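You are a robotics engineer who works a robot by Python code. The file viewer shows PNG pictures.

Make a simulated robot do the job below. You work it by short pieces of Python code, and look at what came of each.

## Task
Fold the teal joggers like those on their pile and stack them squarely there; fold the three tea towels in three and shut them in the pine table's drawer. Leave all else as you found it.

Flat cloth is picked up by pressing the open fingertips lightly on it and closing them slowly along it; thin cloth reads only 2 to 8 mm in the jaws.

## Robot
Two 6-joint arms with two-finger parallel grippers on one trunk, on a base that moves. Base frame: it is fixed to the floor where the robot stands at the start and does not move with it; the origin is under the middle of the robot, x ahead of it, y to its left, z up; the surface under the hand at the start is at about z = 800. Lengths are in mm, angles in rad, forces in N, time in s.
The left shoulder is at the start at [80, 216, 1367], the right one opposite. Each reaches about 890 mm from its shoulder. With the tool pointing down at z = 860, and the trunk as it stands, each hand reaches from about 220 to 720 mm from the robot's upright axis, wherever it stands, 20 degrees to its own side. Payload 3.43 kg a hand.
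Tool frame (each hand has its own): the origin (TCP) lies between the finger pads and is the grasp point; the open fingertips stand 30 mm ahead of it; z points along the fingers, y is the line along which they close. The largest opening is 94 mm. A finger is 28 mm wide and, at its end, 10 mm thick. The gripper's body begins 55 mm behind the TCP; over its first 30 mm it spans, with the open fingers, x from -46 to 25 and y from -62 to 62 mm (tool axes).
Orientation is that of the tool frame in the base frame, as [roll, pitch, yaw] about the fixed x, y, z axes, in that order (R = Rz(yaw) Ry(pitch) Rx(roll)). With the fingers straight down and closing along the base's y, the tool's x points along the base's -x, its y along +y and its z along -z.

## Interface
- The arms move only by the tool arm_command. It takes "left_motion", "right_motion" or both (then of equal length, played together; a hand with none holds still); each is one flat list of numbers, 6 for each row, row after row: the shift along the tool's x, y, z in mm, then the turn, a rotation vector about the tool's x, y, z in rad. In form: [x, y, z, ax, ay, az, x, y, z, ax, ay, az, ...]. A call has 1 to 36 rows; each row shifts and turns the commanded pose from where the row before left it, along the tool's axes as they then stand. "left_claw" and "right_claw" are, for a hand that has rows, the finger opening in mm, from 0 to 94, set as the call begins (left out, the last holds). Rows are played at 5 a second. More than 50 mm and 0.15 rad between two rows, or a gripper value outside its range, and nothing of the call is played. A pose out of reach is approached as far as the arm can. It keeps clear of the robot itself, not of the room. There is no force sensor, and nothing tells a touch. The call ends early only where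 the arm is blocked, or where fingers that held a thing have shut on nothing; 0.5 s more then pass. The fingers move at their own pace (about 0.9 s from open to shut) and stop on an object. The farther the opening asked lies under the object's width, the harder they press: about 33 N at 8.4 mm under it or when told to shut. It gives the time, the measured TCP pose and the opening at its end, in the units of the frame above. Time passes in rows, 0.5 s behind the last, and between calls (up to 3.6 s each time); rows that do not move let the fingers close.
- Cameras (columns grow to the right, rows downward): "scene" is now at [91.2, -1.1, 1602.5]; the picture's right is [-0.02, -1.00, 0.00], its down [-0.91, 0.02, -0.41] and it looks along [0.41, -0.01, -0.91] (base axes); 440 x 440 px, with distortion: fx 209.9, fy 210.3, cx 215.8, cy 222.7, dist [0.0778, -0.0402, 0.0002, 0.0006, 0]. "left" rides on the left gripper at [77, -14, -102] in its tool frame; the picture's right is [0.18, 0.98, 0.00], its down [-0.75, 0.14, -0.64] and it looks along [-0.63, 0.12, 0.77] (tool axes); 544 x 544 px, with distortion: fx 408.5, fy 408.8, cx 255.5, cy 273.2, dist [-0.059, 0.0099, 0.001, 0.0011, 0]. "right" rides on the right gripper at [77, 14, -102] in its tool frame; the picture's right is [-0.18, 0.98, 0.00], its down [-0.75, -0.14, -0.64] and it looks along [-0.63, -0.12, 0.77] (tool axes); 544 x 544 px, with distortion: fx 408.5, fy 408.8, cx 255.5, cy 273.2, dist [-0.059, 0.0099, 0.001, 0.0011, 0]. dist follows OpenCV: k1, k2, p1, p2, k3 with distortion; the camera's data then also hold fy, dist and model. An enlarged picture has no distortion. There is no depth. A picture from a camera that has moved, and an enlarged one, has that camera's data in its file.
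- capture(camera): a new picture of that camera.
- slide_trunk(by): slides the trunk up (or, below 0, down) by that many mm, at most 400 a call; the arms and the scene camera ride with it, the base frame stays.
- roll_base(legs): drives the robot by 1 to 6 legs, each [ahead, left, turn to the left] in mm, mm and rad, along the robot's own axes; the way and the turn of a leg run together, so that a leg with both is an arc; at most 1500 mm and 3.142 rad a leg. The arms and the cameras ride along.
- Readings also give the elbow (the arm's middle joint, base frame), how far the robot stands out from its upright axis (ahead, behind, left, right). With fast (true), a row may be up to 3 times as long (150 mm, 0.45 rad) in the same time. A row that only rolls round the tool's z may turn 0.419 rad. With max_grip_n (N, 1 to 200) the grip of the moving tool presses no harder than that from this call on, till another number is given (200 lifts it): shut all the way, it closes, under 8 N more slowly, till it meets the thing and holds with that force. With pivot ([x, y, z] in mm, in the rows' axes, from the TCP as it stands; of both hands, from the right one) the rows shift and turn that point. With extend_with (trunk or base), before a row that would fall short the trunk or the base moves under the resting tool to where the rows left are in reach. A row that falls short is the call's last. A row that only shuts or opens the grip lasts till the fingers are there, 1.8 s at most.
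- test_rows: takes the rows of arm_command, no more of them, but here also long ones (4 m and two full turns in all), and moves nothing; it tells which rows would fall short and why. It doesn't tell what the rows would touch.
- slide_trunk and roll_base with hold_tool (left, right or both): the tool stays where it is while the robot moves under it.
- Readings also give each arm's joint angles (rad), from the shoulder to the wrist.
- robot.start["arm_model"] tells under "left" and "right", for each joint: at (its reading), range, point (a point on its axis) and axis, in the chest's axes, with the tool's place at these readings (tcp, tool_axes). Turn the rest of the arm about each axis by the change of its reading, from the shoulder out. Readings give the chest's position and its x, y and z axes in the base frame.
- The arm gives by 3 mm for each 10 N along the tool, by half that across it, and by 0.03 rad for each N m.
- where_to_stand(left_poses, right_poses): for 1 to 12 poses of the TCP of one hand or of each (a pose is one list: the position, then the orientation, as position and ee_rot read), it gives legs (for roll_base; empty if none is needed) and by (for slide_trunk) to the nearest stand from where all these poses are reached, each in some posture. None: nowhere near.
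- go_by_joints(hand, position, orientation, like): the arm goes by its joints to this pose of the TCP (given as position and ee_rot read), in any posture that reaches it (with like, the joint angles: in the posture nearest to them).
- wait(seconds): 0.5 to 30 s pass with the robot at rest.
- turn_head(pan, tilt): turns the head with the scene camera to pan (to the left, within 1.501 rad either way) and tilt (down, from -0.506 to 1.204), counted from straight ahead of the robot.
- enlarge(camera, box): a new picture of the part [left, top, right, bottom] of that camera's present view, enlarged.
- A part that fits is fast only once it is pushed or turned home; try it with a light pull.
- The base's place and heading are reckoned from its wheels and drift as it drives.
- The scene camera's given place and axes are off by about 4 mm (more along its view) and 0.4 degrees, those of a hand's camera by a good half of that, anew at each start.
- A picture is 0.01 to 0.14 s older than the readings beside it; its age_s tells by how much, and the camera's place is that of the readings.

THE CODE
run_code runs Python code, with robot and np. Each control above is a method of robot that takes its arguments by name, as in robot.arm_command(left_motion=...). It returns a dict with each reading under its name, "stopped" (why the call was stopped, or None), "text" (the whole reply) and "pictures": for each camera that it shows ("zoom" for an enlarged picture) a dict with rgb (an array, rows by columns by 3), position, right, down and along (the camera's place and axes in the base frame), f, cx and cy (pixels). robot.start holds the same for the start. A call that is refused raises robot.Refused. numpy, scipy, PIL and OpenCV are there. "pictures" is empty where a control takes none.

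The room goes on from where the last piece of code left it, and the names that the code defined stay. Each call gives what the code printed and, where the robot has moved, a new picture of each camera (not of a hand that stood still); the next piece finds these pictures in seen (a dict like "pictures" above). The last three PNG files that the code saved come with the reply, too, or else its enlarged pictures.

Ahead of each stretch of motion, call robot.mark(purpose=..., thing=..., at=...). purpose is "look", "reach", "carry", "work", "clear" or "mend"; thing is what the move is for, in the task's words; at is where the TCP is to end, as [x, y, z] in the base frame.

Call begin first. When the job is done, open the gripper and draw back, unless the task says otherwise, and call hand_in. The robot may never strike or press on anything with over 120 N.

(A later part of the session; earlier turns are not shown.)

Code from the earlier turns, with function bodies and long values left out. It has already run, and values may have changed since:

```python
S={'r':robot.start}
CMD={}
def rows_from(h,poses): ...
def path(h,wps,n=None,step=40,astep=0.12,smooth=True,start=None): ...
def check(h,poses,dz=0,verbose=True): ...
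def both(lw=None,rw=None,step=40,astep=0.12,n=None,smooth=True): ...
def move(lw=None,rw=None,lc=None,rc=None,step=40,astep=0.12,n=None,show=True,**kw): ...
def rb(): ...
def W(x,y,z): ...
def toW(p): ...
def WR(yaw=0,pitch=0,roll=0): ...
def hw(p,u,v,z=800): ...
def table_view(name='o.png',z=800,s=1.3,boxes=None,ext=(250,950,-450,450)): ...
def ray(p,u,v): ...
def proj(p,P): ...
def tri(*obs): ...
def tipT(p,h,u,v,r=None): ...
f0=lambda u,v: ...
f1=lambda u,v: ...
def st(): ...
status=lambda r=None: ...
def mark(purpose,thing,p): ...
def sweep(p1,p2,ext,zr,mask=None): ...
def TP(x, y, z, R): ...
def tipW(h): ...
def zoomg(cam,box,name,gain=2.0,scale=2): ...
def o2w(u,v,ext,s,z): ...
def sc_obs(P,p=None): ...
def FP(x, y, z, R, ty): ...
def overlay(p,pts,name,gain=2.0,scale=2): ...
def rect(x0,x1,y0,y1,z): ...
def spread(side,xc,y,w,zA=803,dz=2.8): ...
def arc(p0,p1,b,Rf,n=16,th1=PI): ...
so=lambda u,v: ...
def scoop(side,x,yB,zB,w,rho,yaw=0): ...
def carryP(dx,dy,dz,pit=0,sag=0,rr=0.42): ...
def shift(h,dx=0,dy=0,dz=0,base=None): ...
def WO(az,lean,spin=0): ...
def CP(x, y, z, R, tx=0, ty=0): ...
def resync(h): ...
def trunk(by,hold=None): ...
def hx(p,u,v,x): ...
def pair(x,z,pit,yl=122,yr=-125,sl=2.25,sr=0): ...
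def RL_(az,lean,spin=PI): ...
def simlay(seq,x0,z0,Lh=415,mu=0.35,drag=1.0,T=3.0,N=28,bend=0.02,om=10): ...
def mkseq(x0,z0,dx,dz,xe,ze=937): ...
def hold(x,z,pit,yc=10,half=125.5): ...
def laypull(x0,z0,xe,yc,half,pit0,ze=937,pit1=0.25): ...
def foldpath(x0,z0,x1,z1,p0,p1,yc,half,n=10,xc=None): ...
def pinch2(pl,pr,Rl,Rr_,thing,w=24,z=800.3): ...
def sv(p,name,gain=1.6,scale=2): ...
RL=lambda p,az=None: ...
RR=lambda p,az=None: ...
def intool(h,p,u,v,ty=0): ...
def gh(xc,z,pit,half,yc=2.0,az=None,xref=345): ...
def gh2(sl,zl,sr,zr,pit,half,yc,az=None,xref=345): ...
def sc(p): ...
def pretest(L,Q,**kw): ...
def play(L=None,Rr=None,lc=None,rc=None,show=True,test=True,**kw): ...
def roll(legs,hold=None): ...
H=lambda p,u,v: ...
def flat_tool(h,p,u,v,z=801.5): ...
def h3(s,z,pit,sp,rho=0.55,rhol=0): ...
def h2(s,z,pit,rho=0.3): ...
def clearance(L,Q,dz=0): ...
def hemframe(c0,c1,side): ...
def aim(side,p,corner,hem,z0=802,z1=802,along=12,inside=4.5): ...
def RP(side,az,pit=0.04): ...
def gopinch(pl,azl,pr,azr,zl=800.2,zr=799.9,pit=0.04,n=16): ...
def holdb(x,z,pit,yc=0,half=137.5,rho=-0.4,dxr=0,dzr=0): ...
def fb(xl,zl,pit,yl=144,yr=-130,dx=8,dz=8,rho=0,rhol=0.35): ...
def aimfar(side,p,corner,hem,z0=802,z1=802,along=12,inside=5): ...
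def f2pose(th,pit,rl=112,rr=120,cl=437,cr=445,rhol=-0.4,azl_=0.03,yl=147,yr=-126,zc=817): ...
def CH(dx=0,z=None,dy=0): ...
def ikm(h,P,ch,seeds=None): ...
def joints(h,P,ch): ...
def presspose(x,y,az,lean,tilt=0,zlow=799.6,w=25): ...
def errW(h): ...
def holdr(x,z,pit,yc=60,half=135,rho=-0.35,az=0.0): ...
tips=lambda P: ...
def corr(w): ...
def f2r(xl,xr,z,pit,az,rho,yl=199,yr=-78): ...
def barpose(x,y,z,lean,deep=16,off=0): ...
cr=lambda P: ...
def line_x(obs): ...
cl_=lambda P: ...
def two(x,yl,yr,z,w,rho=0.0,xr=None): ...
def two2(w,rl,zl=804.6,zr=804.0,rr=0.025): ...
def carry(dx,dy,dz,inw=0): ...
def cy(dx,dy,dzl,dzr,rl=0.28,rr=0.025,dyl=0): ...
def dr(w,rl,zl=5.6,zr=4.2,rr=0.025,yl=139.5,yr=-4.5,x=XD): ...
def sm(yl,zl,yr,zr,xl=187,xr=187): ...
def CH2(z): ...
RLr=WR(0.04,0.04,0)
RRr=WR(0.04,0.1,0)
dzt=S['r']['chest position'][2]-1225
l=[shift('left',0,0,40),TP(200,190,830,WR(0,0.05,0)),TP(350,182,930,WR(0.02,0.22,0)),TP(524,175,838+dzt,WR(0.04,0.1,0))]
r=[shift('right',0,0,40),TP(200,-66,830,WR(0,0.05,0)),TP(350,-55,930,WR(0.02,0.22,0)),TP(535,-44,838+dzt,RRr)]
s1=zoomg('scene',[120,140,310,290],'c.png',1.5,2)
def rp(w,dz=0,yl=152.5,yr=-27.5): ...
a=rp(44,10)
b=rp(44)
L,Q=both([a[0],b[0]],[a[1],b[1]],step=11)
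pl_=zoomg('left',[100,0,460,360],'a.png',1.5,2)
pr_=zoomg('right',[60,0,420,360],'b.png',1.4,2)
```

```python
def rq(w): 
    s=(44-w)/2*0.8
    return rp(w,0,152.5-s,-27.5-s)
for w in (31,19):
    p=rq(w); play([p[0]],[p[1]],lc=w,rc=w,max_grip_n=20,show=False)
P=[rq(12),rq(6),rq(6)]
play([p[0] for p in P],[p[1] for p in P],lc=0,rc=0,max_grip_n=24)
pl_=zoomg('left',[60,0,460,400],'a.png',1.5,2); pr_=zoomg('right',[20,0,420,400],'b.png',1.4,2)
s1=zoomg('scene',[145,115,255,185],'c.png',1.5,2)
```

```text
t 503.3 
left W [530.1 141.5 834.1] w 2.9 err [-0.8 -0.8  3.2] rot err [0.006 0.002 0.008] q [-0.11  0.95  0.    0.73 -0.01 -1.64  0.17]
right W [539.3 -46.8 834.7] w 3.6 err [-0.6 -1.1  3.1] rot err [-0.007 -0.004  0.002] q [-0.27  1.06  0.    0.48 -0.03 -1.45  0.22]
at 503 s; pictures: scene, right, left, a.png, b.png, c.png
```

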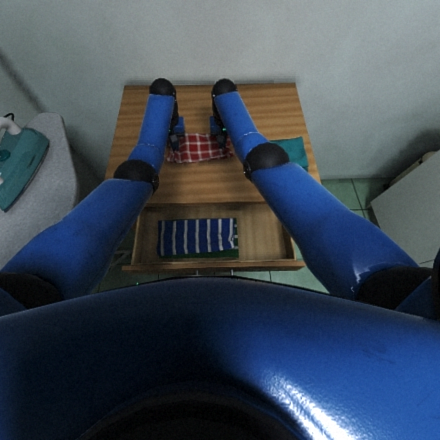

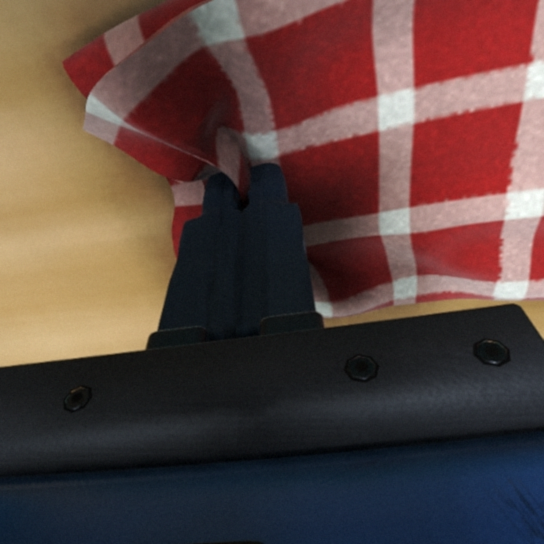

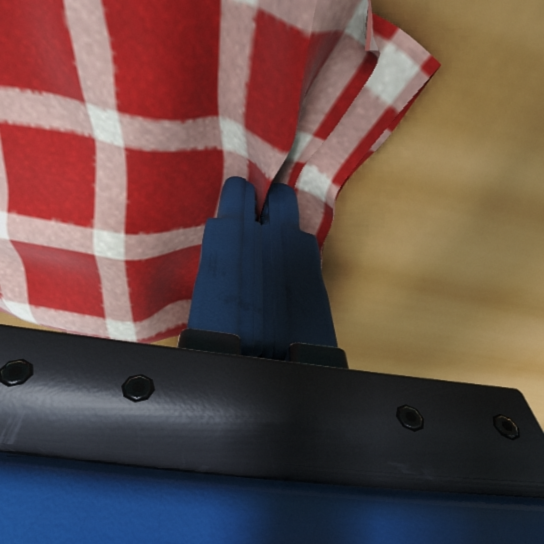

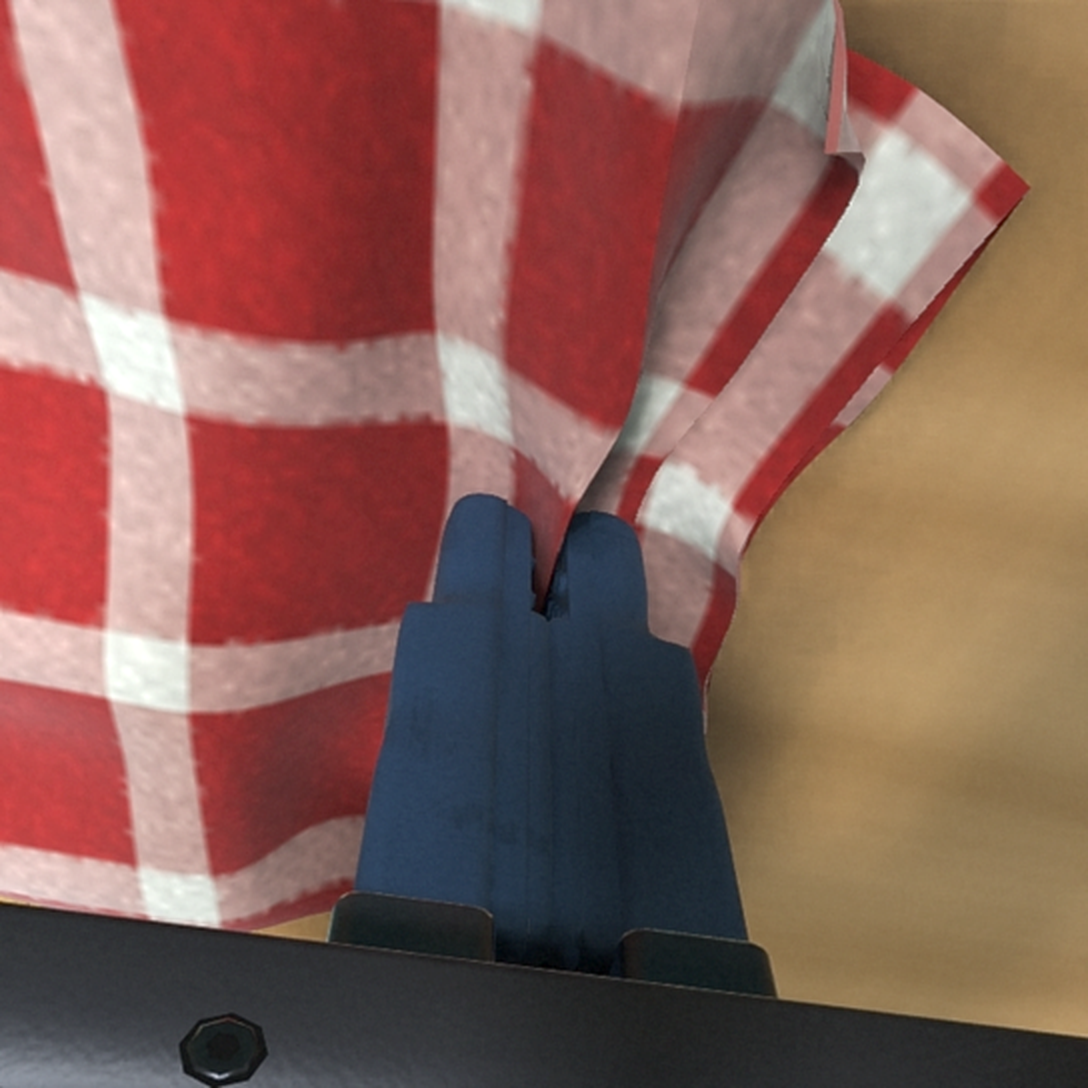

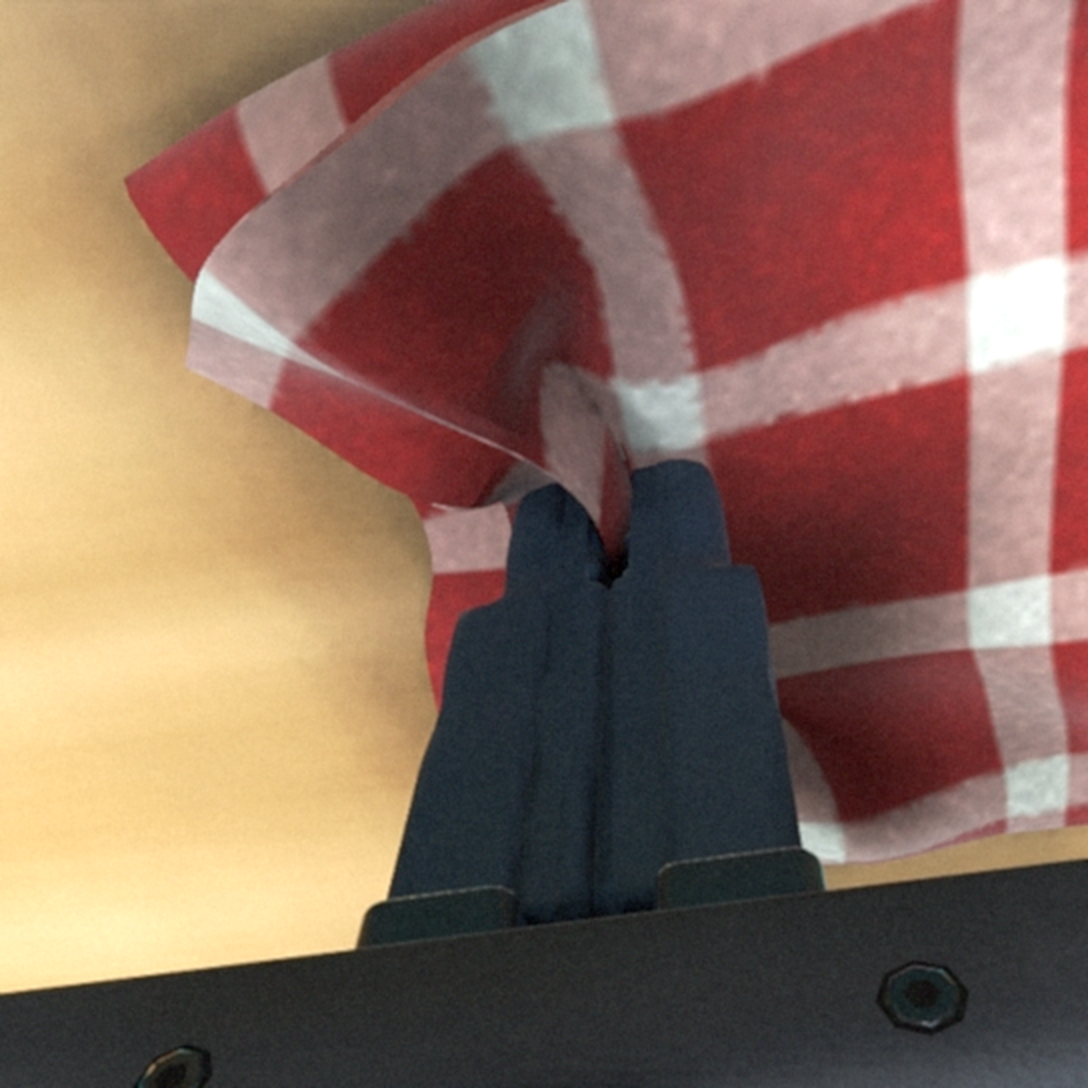

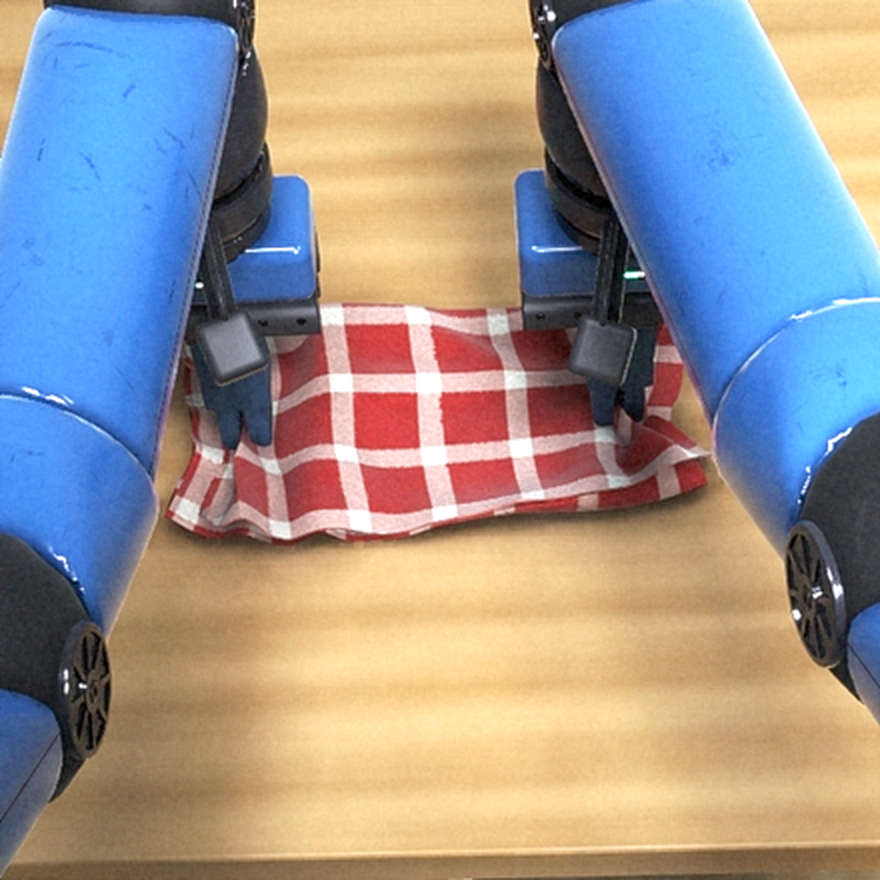

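```python
gL,gR=CMD['left'],CMD['right']
mark('carry','red tea towel',shift('left',0,0,22)[0])
move([shift('left',0,0,24)],[shift('right',0,0,24)],step=10)
pl_=zoomg('left',[60,0,460,400],'a.png',1.5,2); pr_=zoomg('right',[20,0,420,400],'b.png',1.4,2)
s1=zoomg('scene',[145,115,255,185],'c.png',1.5,2)
```

```text
t 504.5 
left W [530.4 140.8 854.9] w 2.9 err [-0.5 -1.5  0. ] rot err [0.006 0.002 0.006] q [-0.11  0.94  0.    0.8  -0.01 -1.7   0.17]
right W [539.6 -47.  855.7] w 3.8 err [-0.4 -1.3  0.1] rot err [-0.007  0.     0.003] q [-0.27  1.04  0.    0.59 -0.03 -1.54  0.22]
at 505 s; pictures: scene, right, left, a.png, b.png, c.png
```

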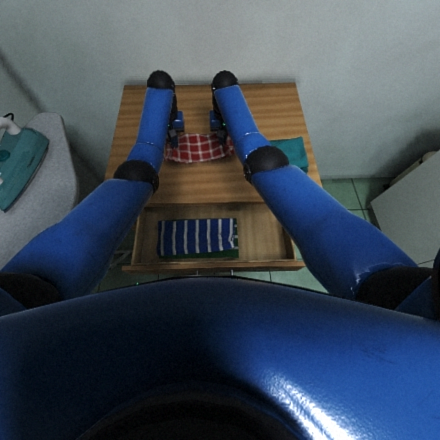

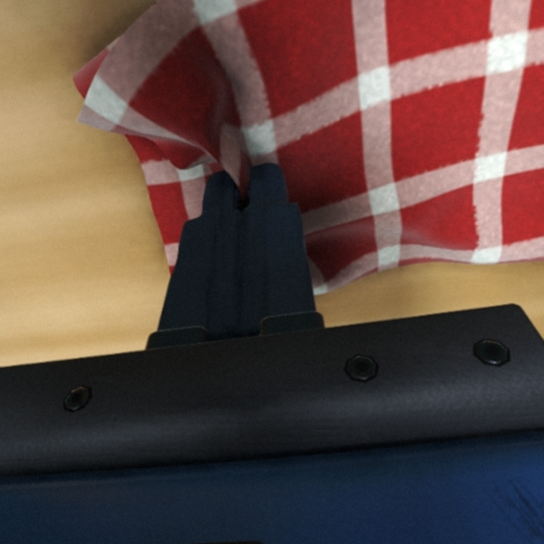

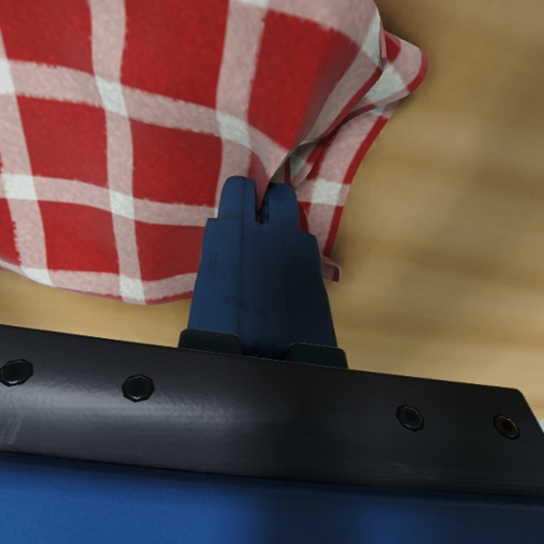

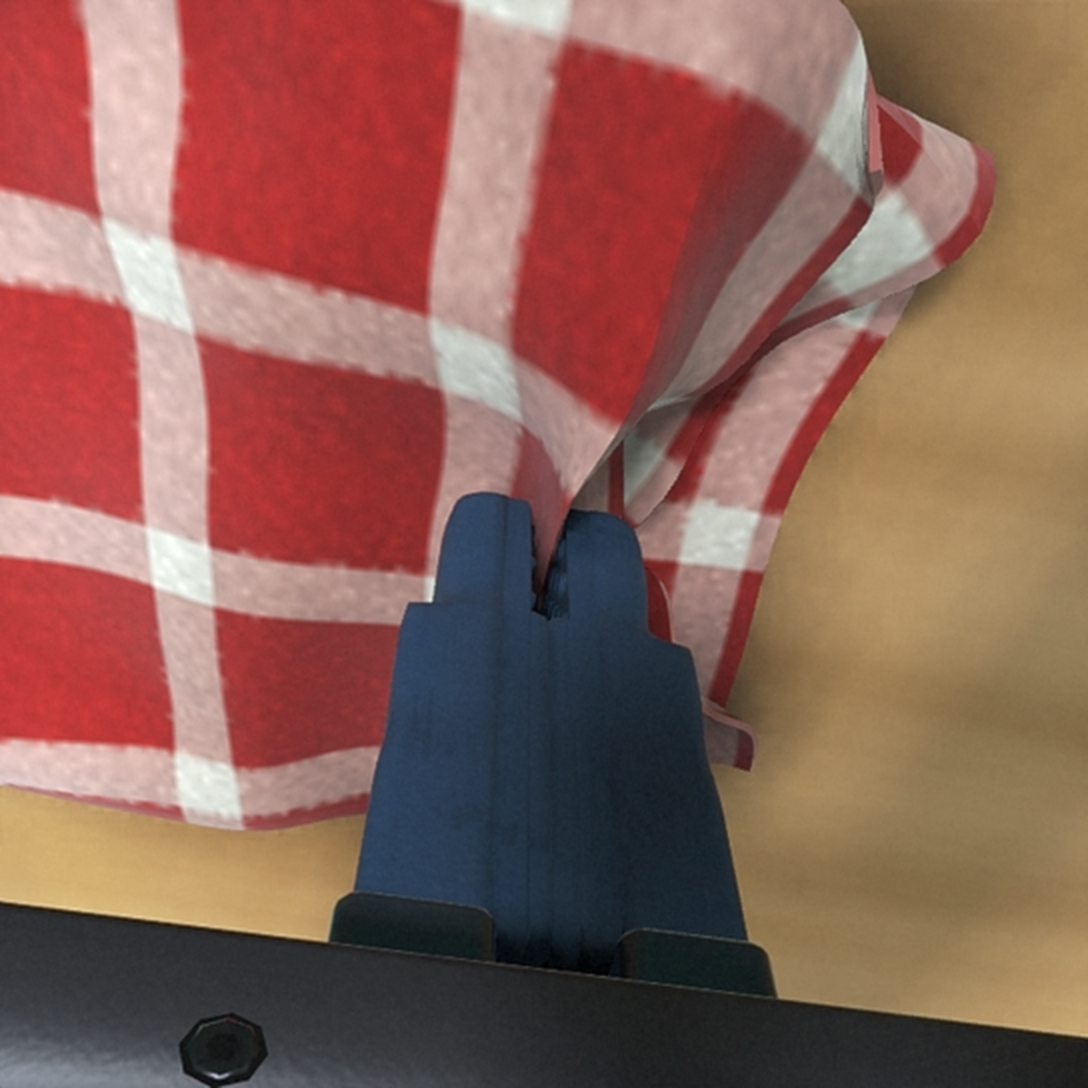

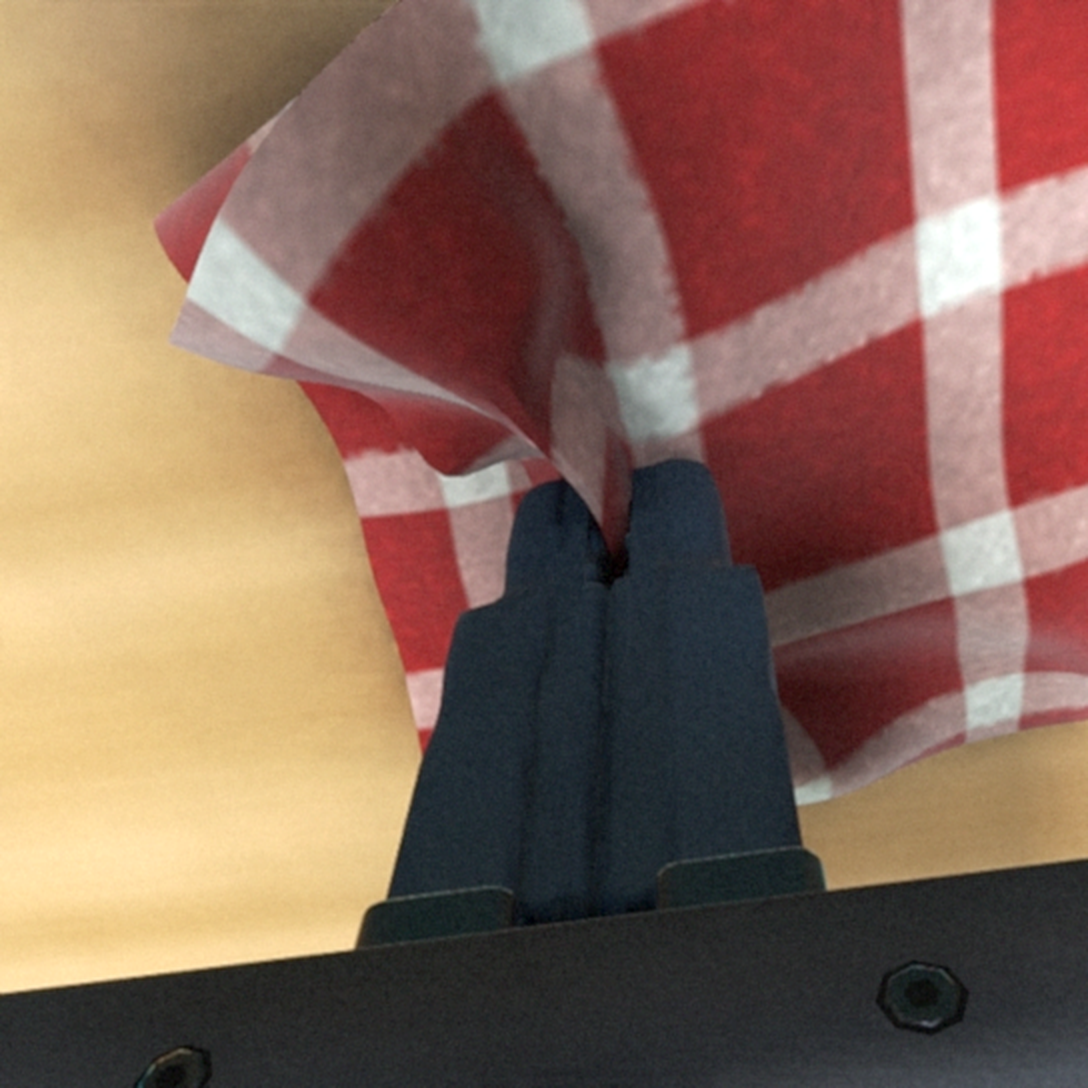

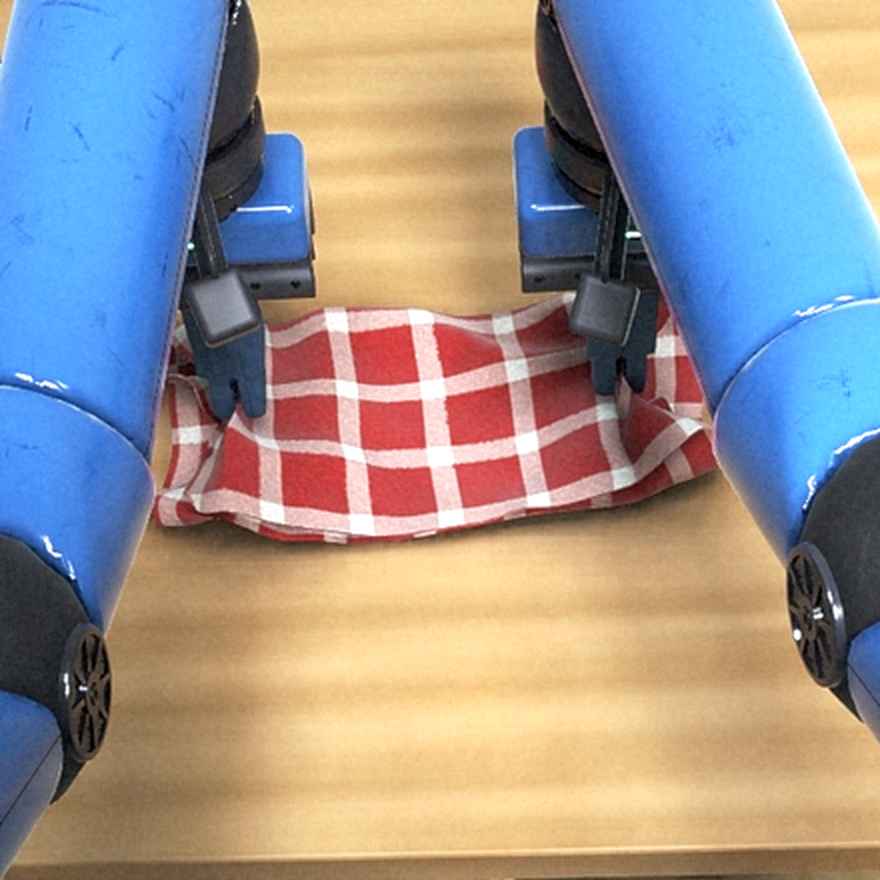

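```python
print('L bottom',[list(hw(pl_,u/2,v/2,802)[:2]) for u,v in ((915,290),(830,425),(780,515),(745,620),(720,700))])
print('R bottom',[list(hw(pr_,u/2,v/2,802)[:2]) for u,v in ((300,385),(350,480),(385,600),(420,750))])
print(tipW('left'),tipW('right'))
```

```text
L bottom [[np.float64(488.2), np.float64(184.7)], [np.float64(509.2), np.float64(181.4)], [np.float64(525.1), np.float64(180.0)], [np.float64(545.5), np.float64(181.9)], [np.float64(563.3), np.float64(183.8)]]
R bottom [[np.float64(519.0), np.float64(-94.9)], [np.float64(535.3), np.float64(-93.0)], [np.float64(558.9), np.float64(-95.0)], [np.float64(595.8), np.float64(-99.7)]]
[531.6 140.9 824.9] [542.6 -47.2 825.9]
at 505 s; pictures: none, as the robot has not moved
```

```python
mark('mend','red tea towel',gL[0])
def rr_(w,yl,yr,zB,rho,zadd=(0,0.8)): 
    return corr((FP(532,yl,zB+zadd[0],WR(0.04,0.04,-rho),-(w/2+1)),FP(541.5,yr,zB+zadd[1],WR(0.04,0.11,rho),(w/2+1))))
a=rr_(3,139,-45,815,0.08); b=rr_(3,139,-46,807,0.15)
play([a[0],b[0]],[a[1],b[1]],show=False)
c=rr_(28,128,-38,809,0.16); d=rr_(54,116,-29,812.5,0.16)
play([b[0],c[0],d[0]],[b[1],c[1],d[1]],lc=54,rc=54,max_grip_n=200,show=False)
e=rr_(54,115,-28,806,0.08); f=rr_(54,115,-28,801.3,0.025)
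play([e[0],f[0]],[e[1],f[1]]); print(tipW('left'),tipW('right'))
pl_=zoomg('left',[60,0,460,400],'a.png',1.5,2); pr_=zoomg('right',[20,0,420,400],'b.png',1.4,2)
s1=zoomg('scene',[145,115,255,185],'c.png',1.5,2)
```

```text
t 508.4 
left W [529.3 142.7 834.3] w 53.8 err [-0.7 -2.   4.5] rot err [ 0.01  -0.005 -0.   ] q [-0.1   0.93  0.    0.75  0.01 -1.64  0.15]
right W [538.5 -57.3 834.4] w 53.5 err [-1.1 -1.6  3.8] rot err [-0.005 -0.001  0.002] q [-0.25  1.01  0.    0.59 -0.01 -1.49  0.2 ]
[530.6 142.3 804.3] [541.8 -56.7 804.6]
at 509 s; pictures: scene, right, left, a.png, b.png, c.png
```

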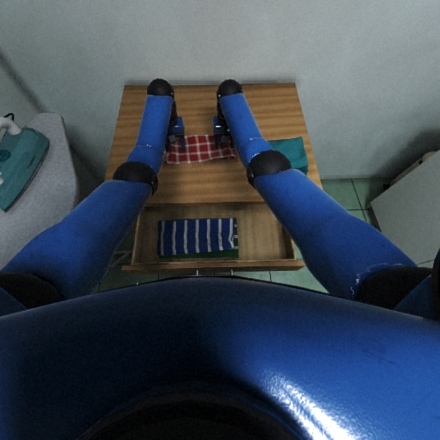

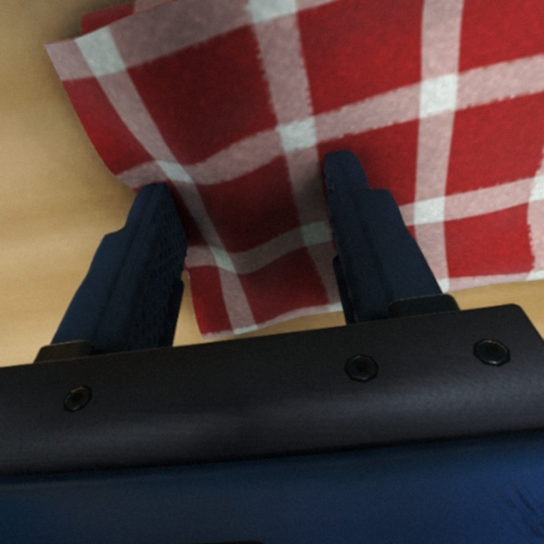

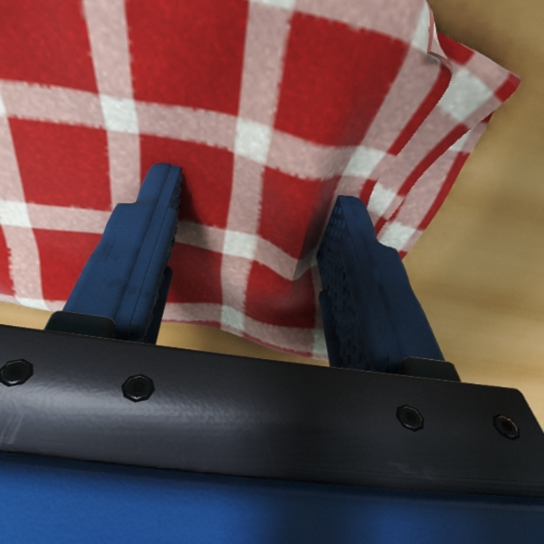

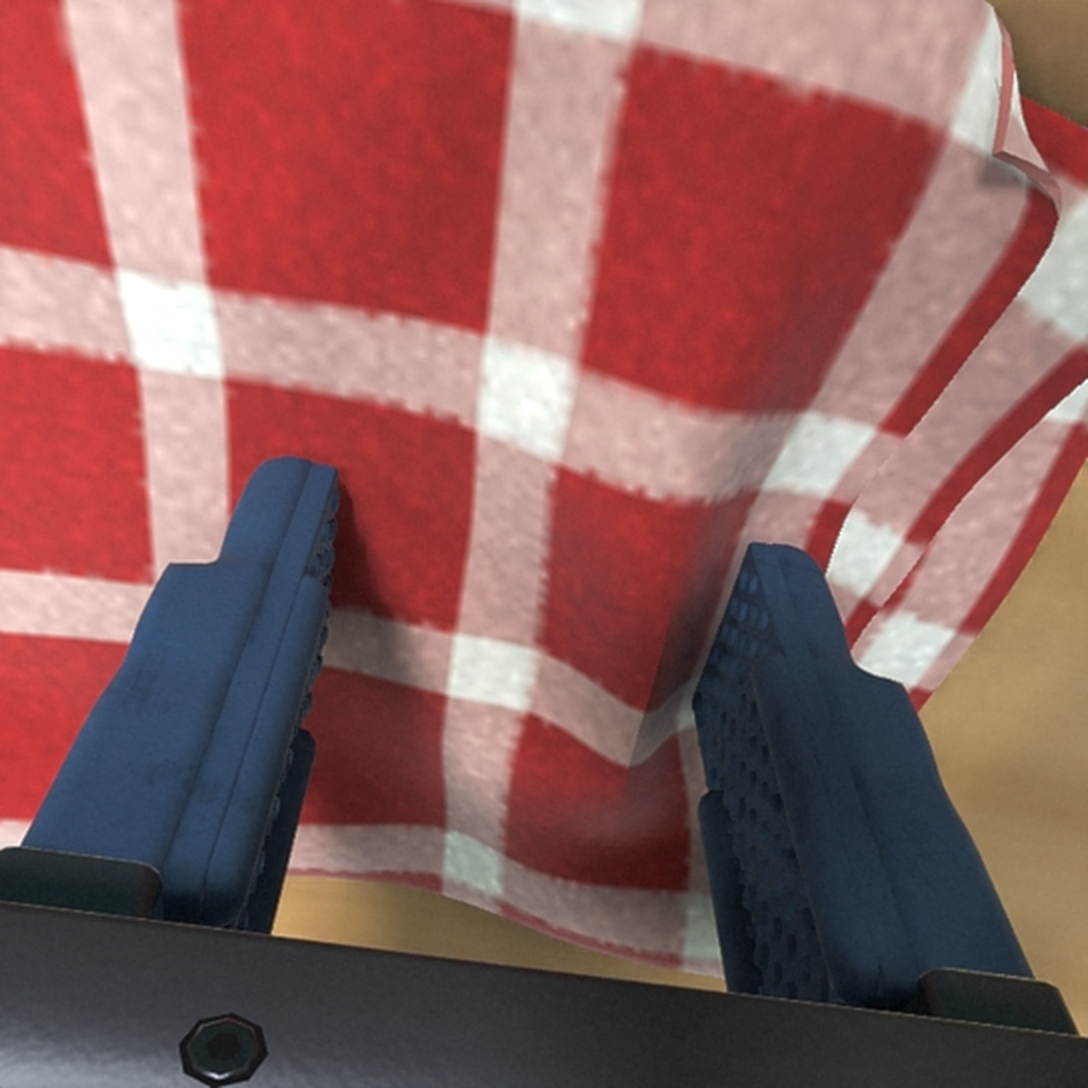

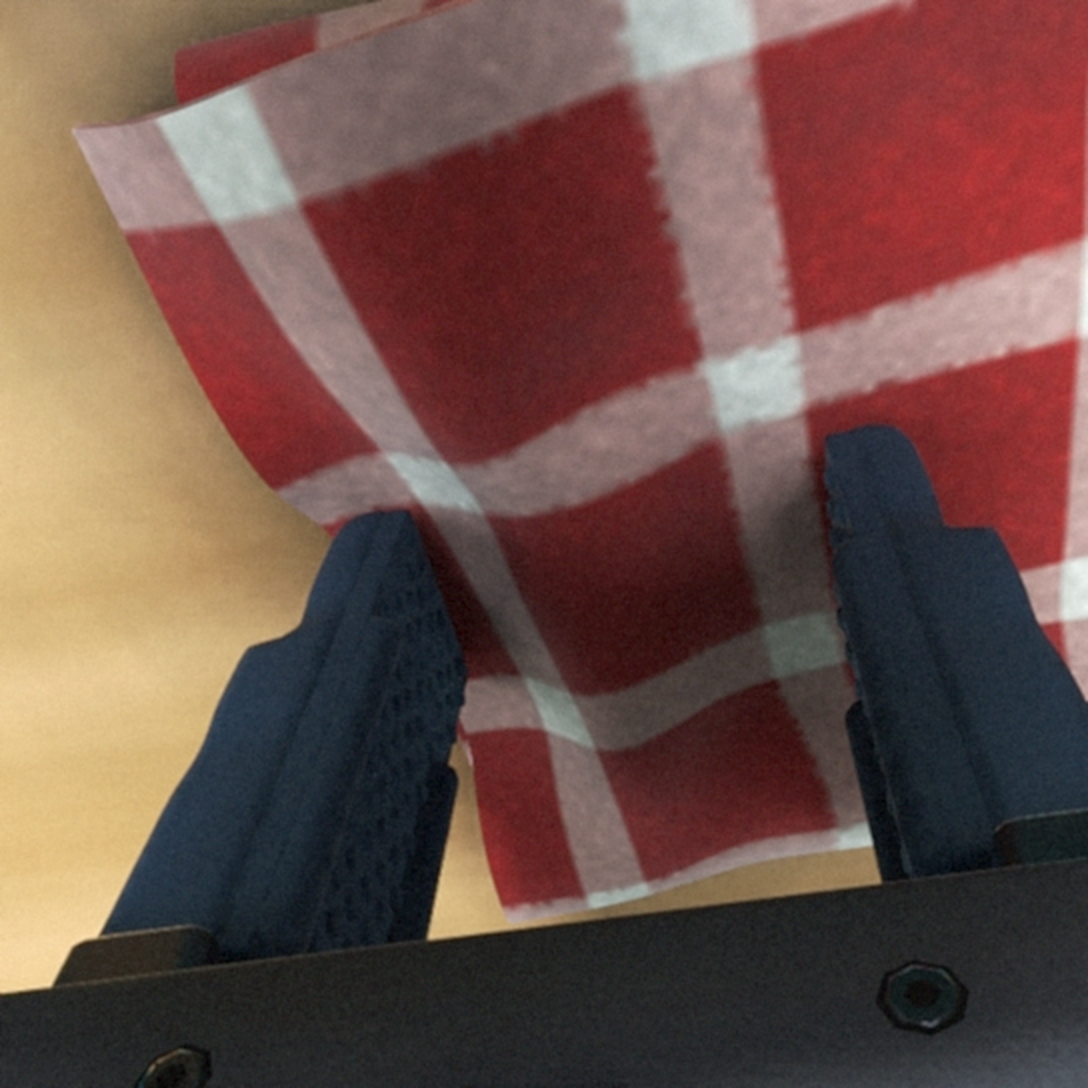

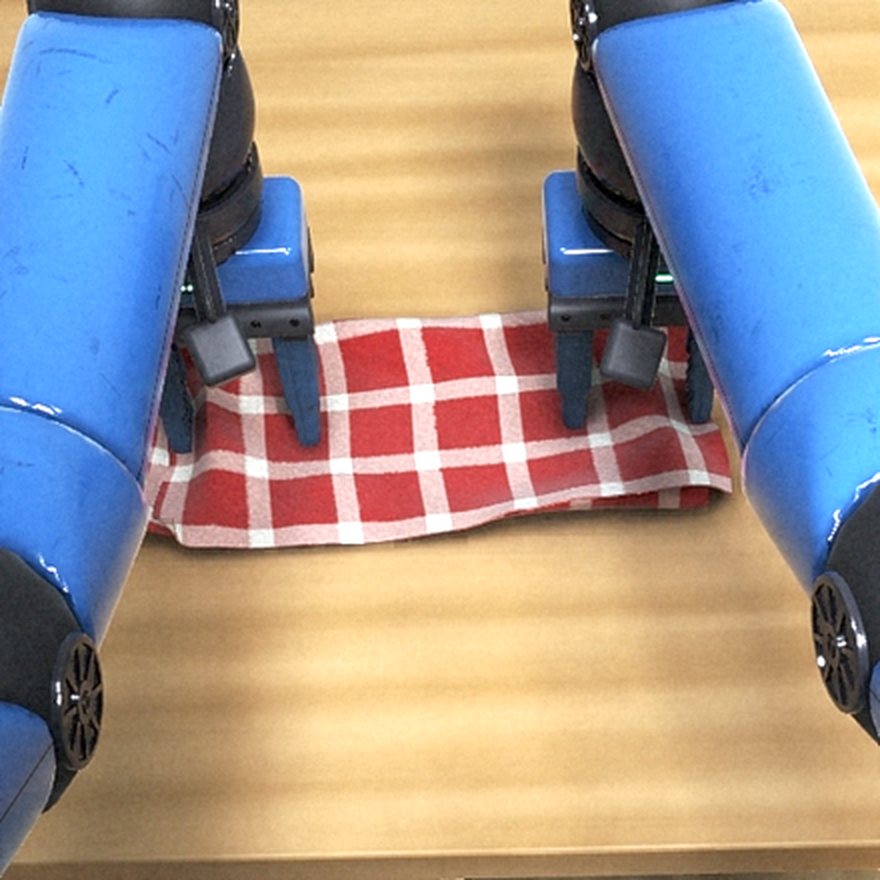

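```python
print('L bottom',[list(hw(pl_,u/2,v/2,802)[:2]) for u,v in ((1088,460),(975,635),(920,705))],'inner',hw(pl_,880/2,605/2,804),'top',hw(pl_,828/2,565/2,805))
print('R F1 corner',hw(pr_,178/2,55/2,808),'low bit',hw(pr_,470/2,755/2,802),'top edge',hw(pr_,330/2,532/2,805),hw(pr_,460/2,715/2,805),'F2',hw(pr_,505/2,922/2,808))
pz=zoomg('right',[130,150,230,340],'b.png',2.0,2)
```

```text
L bottom [[np.float64(496.6), np.float64(208.8)], [np.float64(525.6), np.float64(208.4)], [np.float64(540.0), np.float64(206.8)]] inner [522.9 191.5 804. ] top [517.9 181.2 805. ]
R F1 corner [471.3 -92.  808. ] low bit [576.  -91.6 802. ] top edge [527.2 -97.9 805. ] [563.7 -89.7 805. ] F2 [616.6 -94.8 808. ]
at 509 s; pictures: b.png
```

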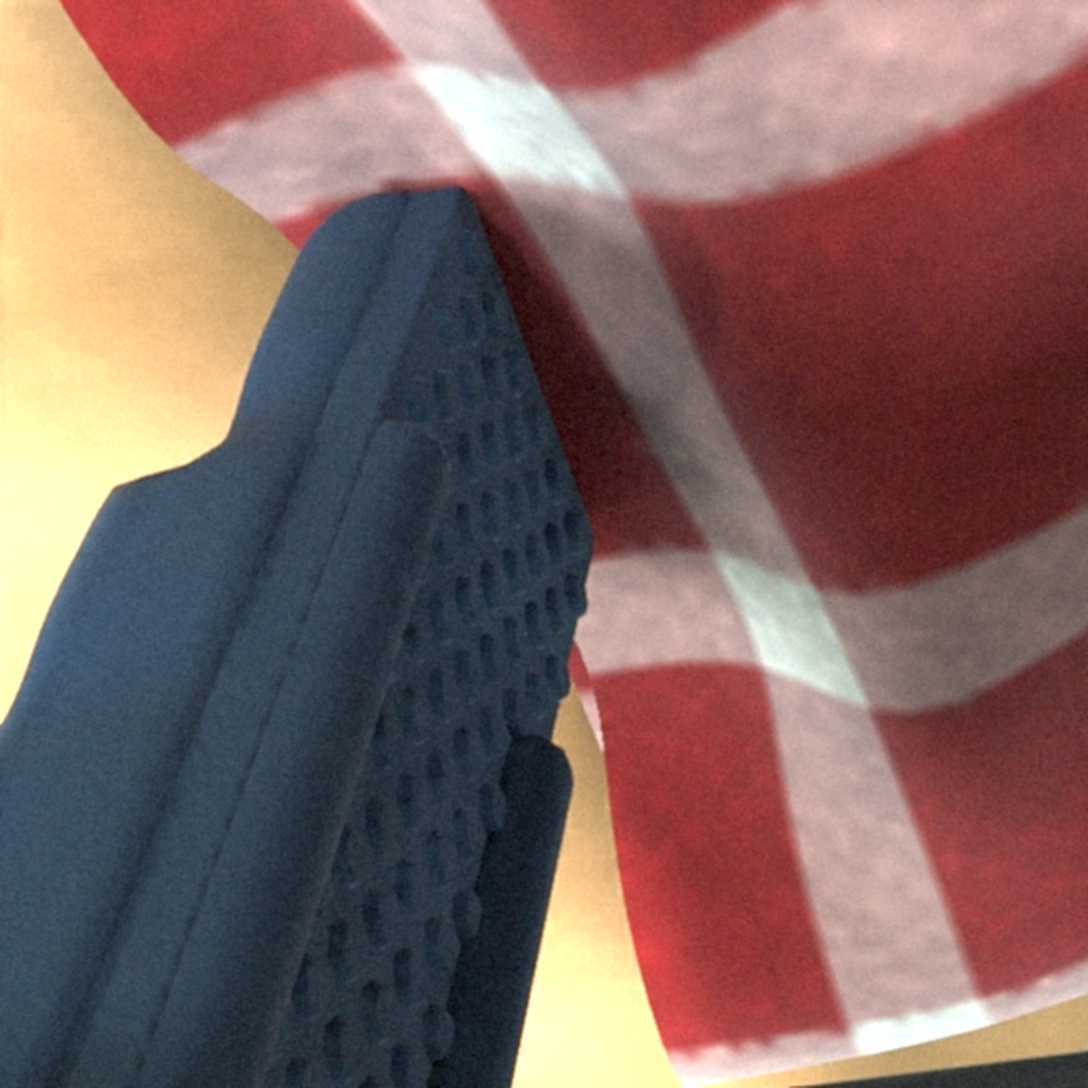

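```python
def rq(w,rho=0.02):
    s=(54-w)/2*0.8
    return rr_(w,115-s,-28-s,801.2,rho)
mark('reach','red tea towel',rq(6,0.1)[0][0])
print(pretest([rq(30)[0],rq(6,0.1)[0]],[rq(30)[1],rq(6,0.1)[1]]),clearance([rq(6,0.1)[0]],[rq(6,0.1)[1]]))
for w,rho in ((41,0.015),(28,0.02)):
    p=rq(w,rho); play([p[0]],[p[1]],lc=w,rc=w,max_grip_n=20,show=False)
pl_=zoomg('left',[60,0,460,400],'a.png',1.5,2); pr_=zoomg('right',[20,0,420,400],'b.png',1.4,2)
s1=zoomg('scene',[145,115,255,185],'c.png',1.5,2); st()
```

```text
every row is in reach [157.]
t 510.5 
left W [529.7 120.4 834. ] w 25.9 err [-0.8 -0.8  3.9] rot err [ 0.012  0.002 -0.   ] q [-0.14  0.96  0.    0.69  0.   -1.62  0.19]
right W [537.8 -54.8 834.3] w 27.9 err [-1.3 -1.8  3.4] rot err [-0.004 -0.004  0.004] q [-0.25  1.01  0.    0.58 -0.01 -1.48  0.2 ]
at 510 s; pictures: scene, right, left, a.png, b.png, c.png
```

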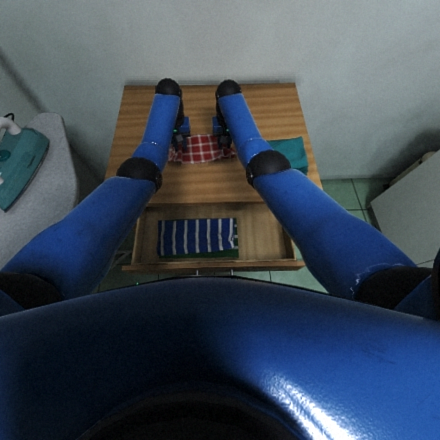

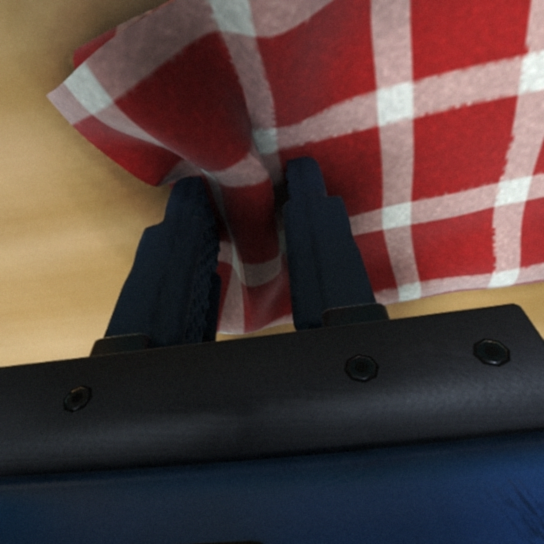

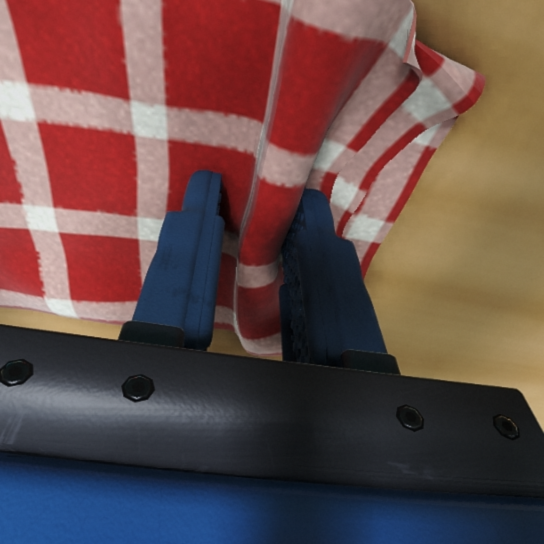

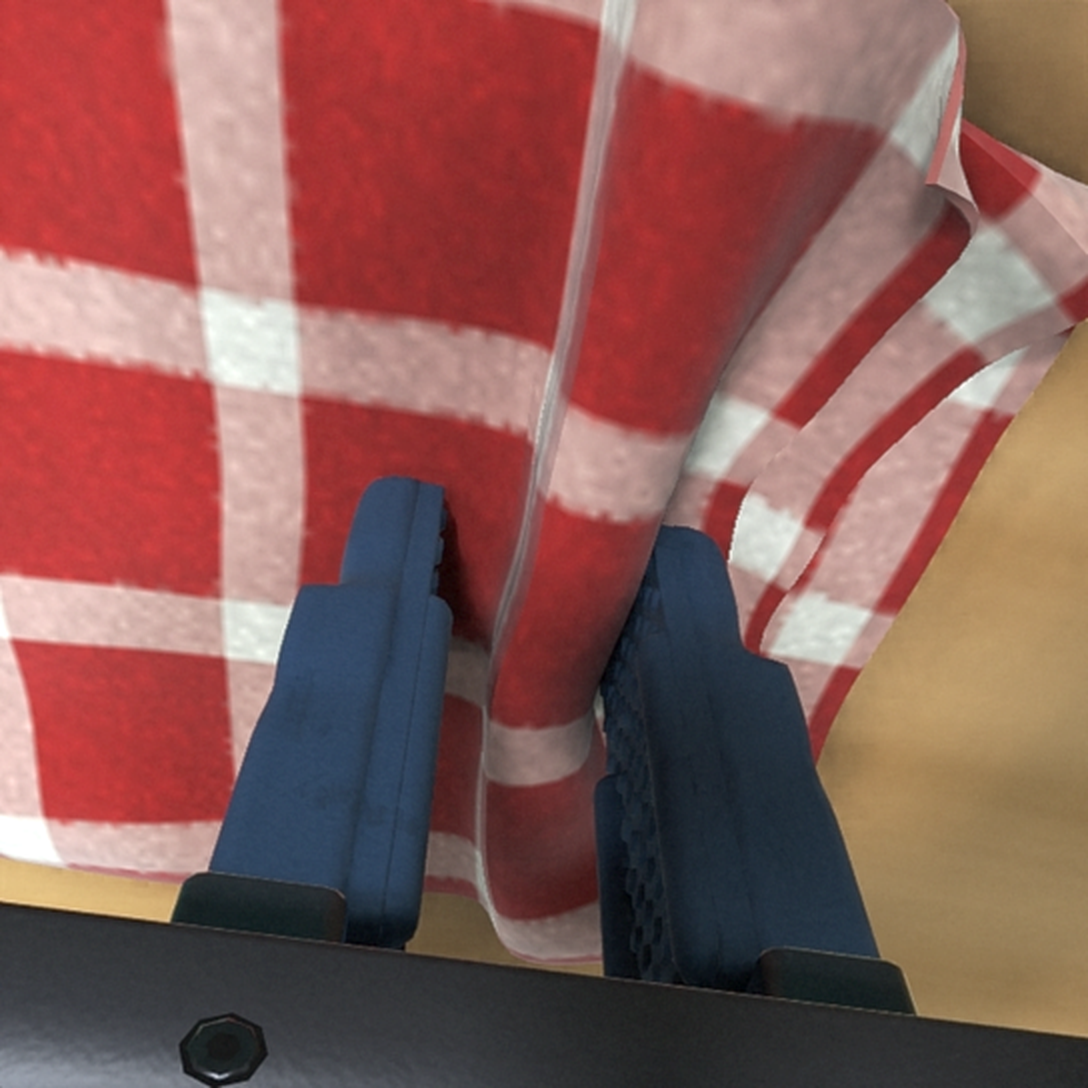

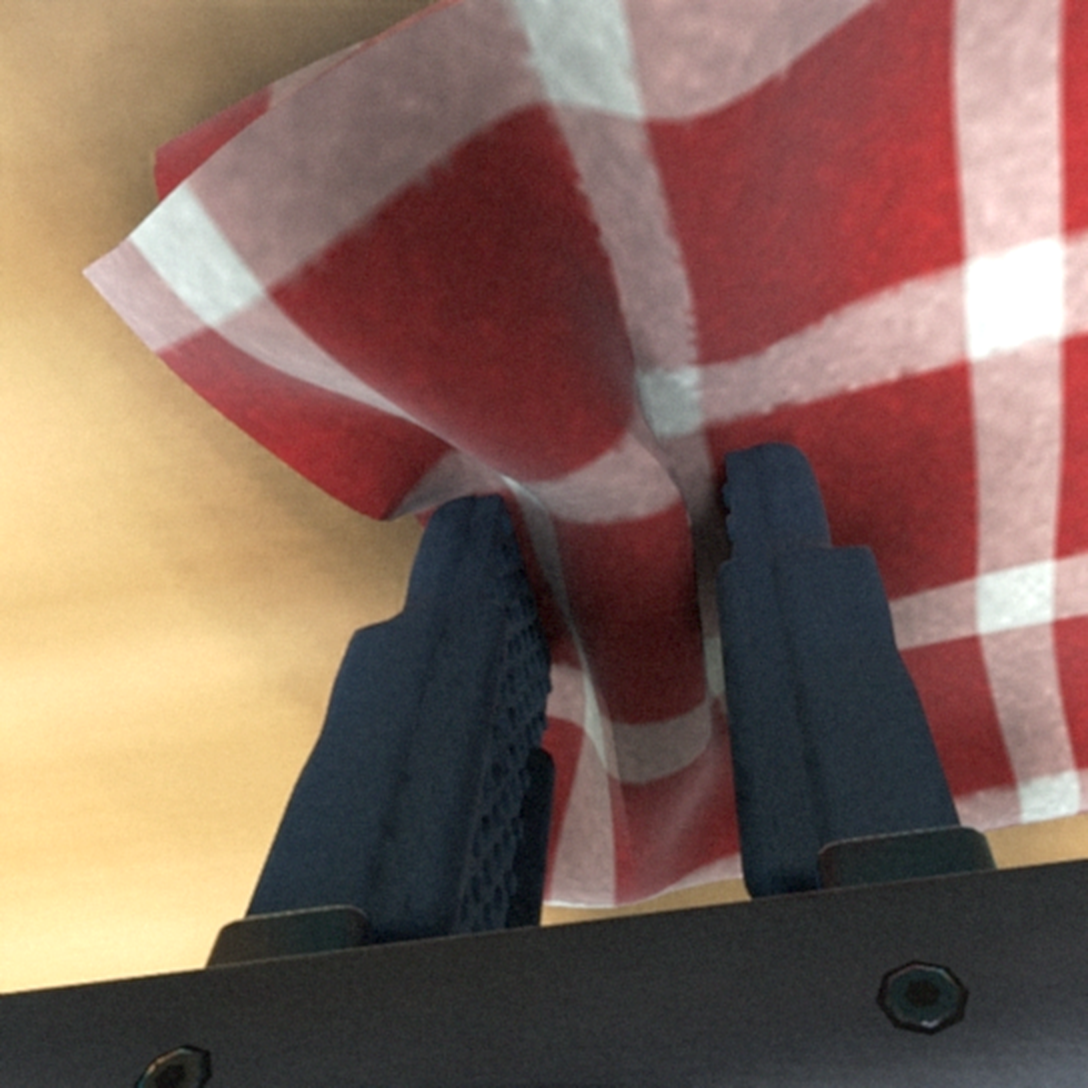

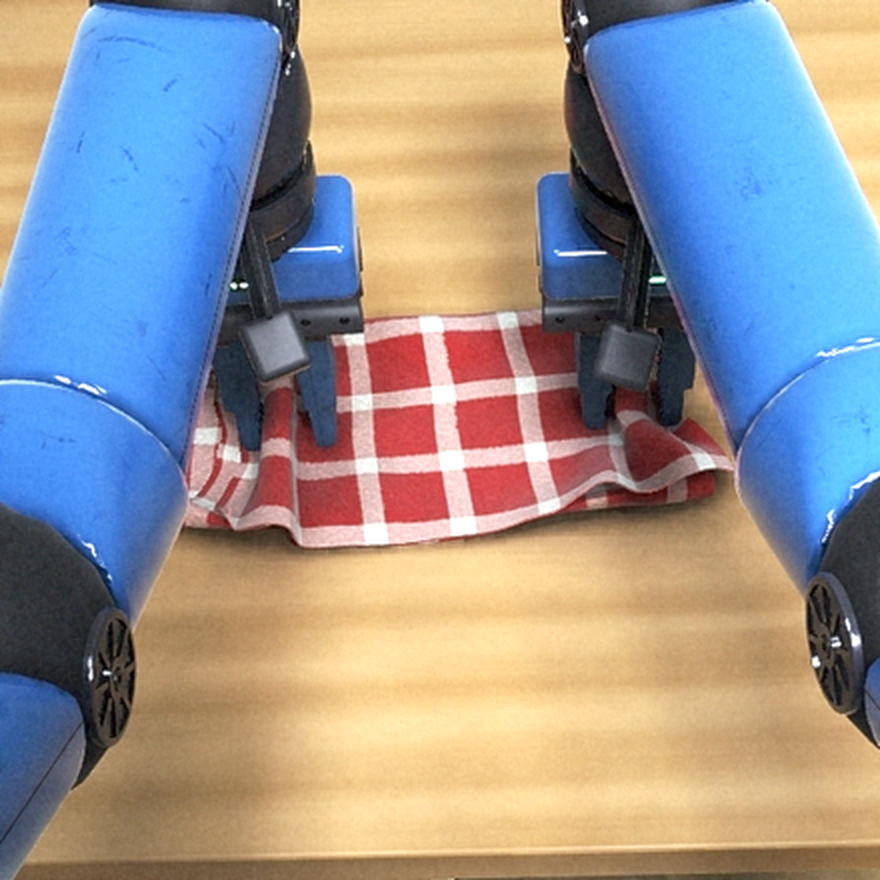

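```python
p=rq(17,0.04); play([p[0]],[p[1]],lc=17,rc=17,show=False)
P=[rq(11,0.07),rq(6,0.1),rq(6,0.1)]
play([p[0] for p in P],[p[1] for p in P],lc=0,rc=0,max_grip_n=26)
gL,gR=CMD['left'],CMD['right']
mark('carry','red tea towel',W(177,140,760))
move([shift('left',0,0,26)],[shift('right',0,0,26)],step=10)
pl_=zoomg('left',[60,0,460,400],'a.png',1.5,2); pr_=zoomg('right',[20,0,420,400],'b.png',1.4,2)
s1=zoomg('scene',[145,115,255,185],'c.png',1.5,2)
```

```text
t 512.4 
left W [529.9 103.1 834.8] w 3.8 err [-1.  -0.7  4.9] rot err [ 0.006 -0.004  0.002] q [-0.14  0.96  0.    0.7   0.09 -1.6   0.2 ]
right W [537.8 -54.8 835.2] w 11.7 err [-0.8 -1.7  4.6] rot err [-0.008 -0.009  0.004] q [-0.23  0.98  0.    0.65  0.07 -1.49  0.18]
t 513.6 
left W [530.8 102.3 855.3] w 3.8 err [-0.2 -1.5 -0.6] rot err [ 0.004 -0.     0.002] q [-0.14  0.96  0.    0.77  0.09 -1.67  0.2 ]
right W [538.  -54.8 856.8] w 11.3 err [-0.7 -1.6  0.2] rot err [-0.003 -0.005  0.002] q [-0.23  0.97  0.    0.74  0.07 -1.57  0.19]
at 514 s; pictures: scene, right, left, a.png, b.png, c.png
```

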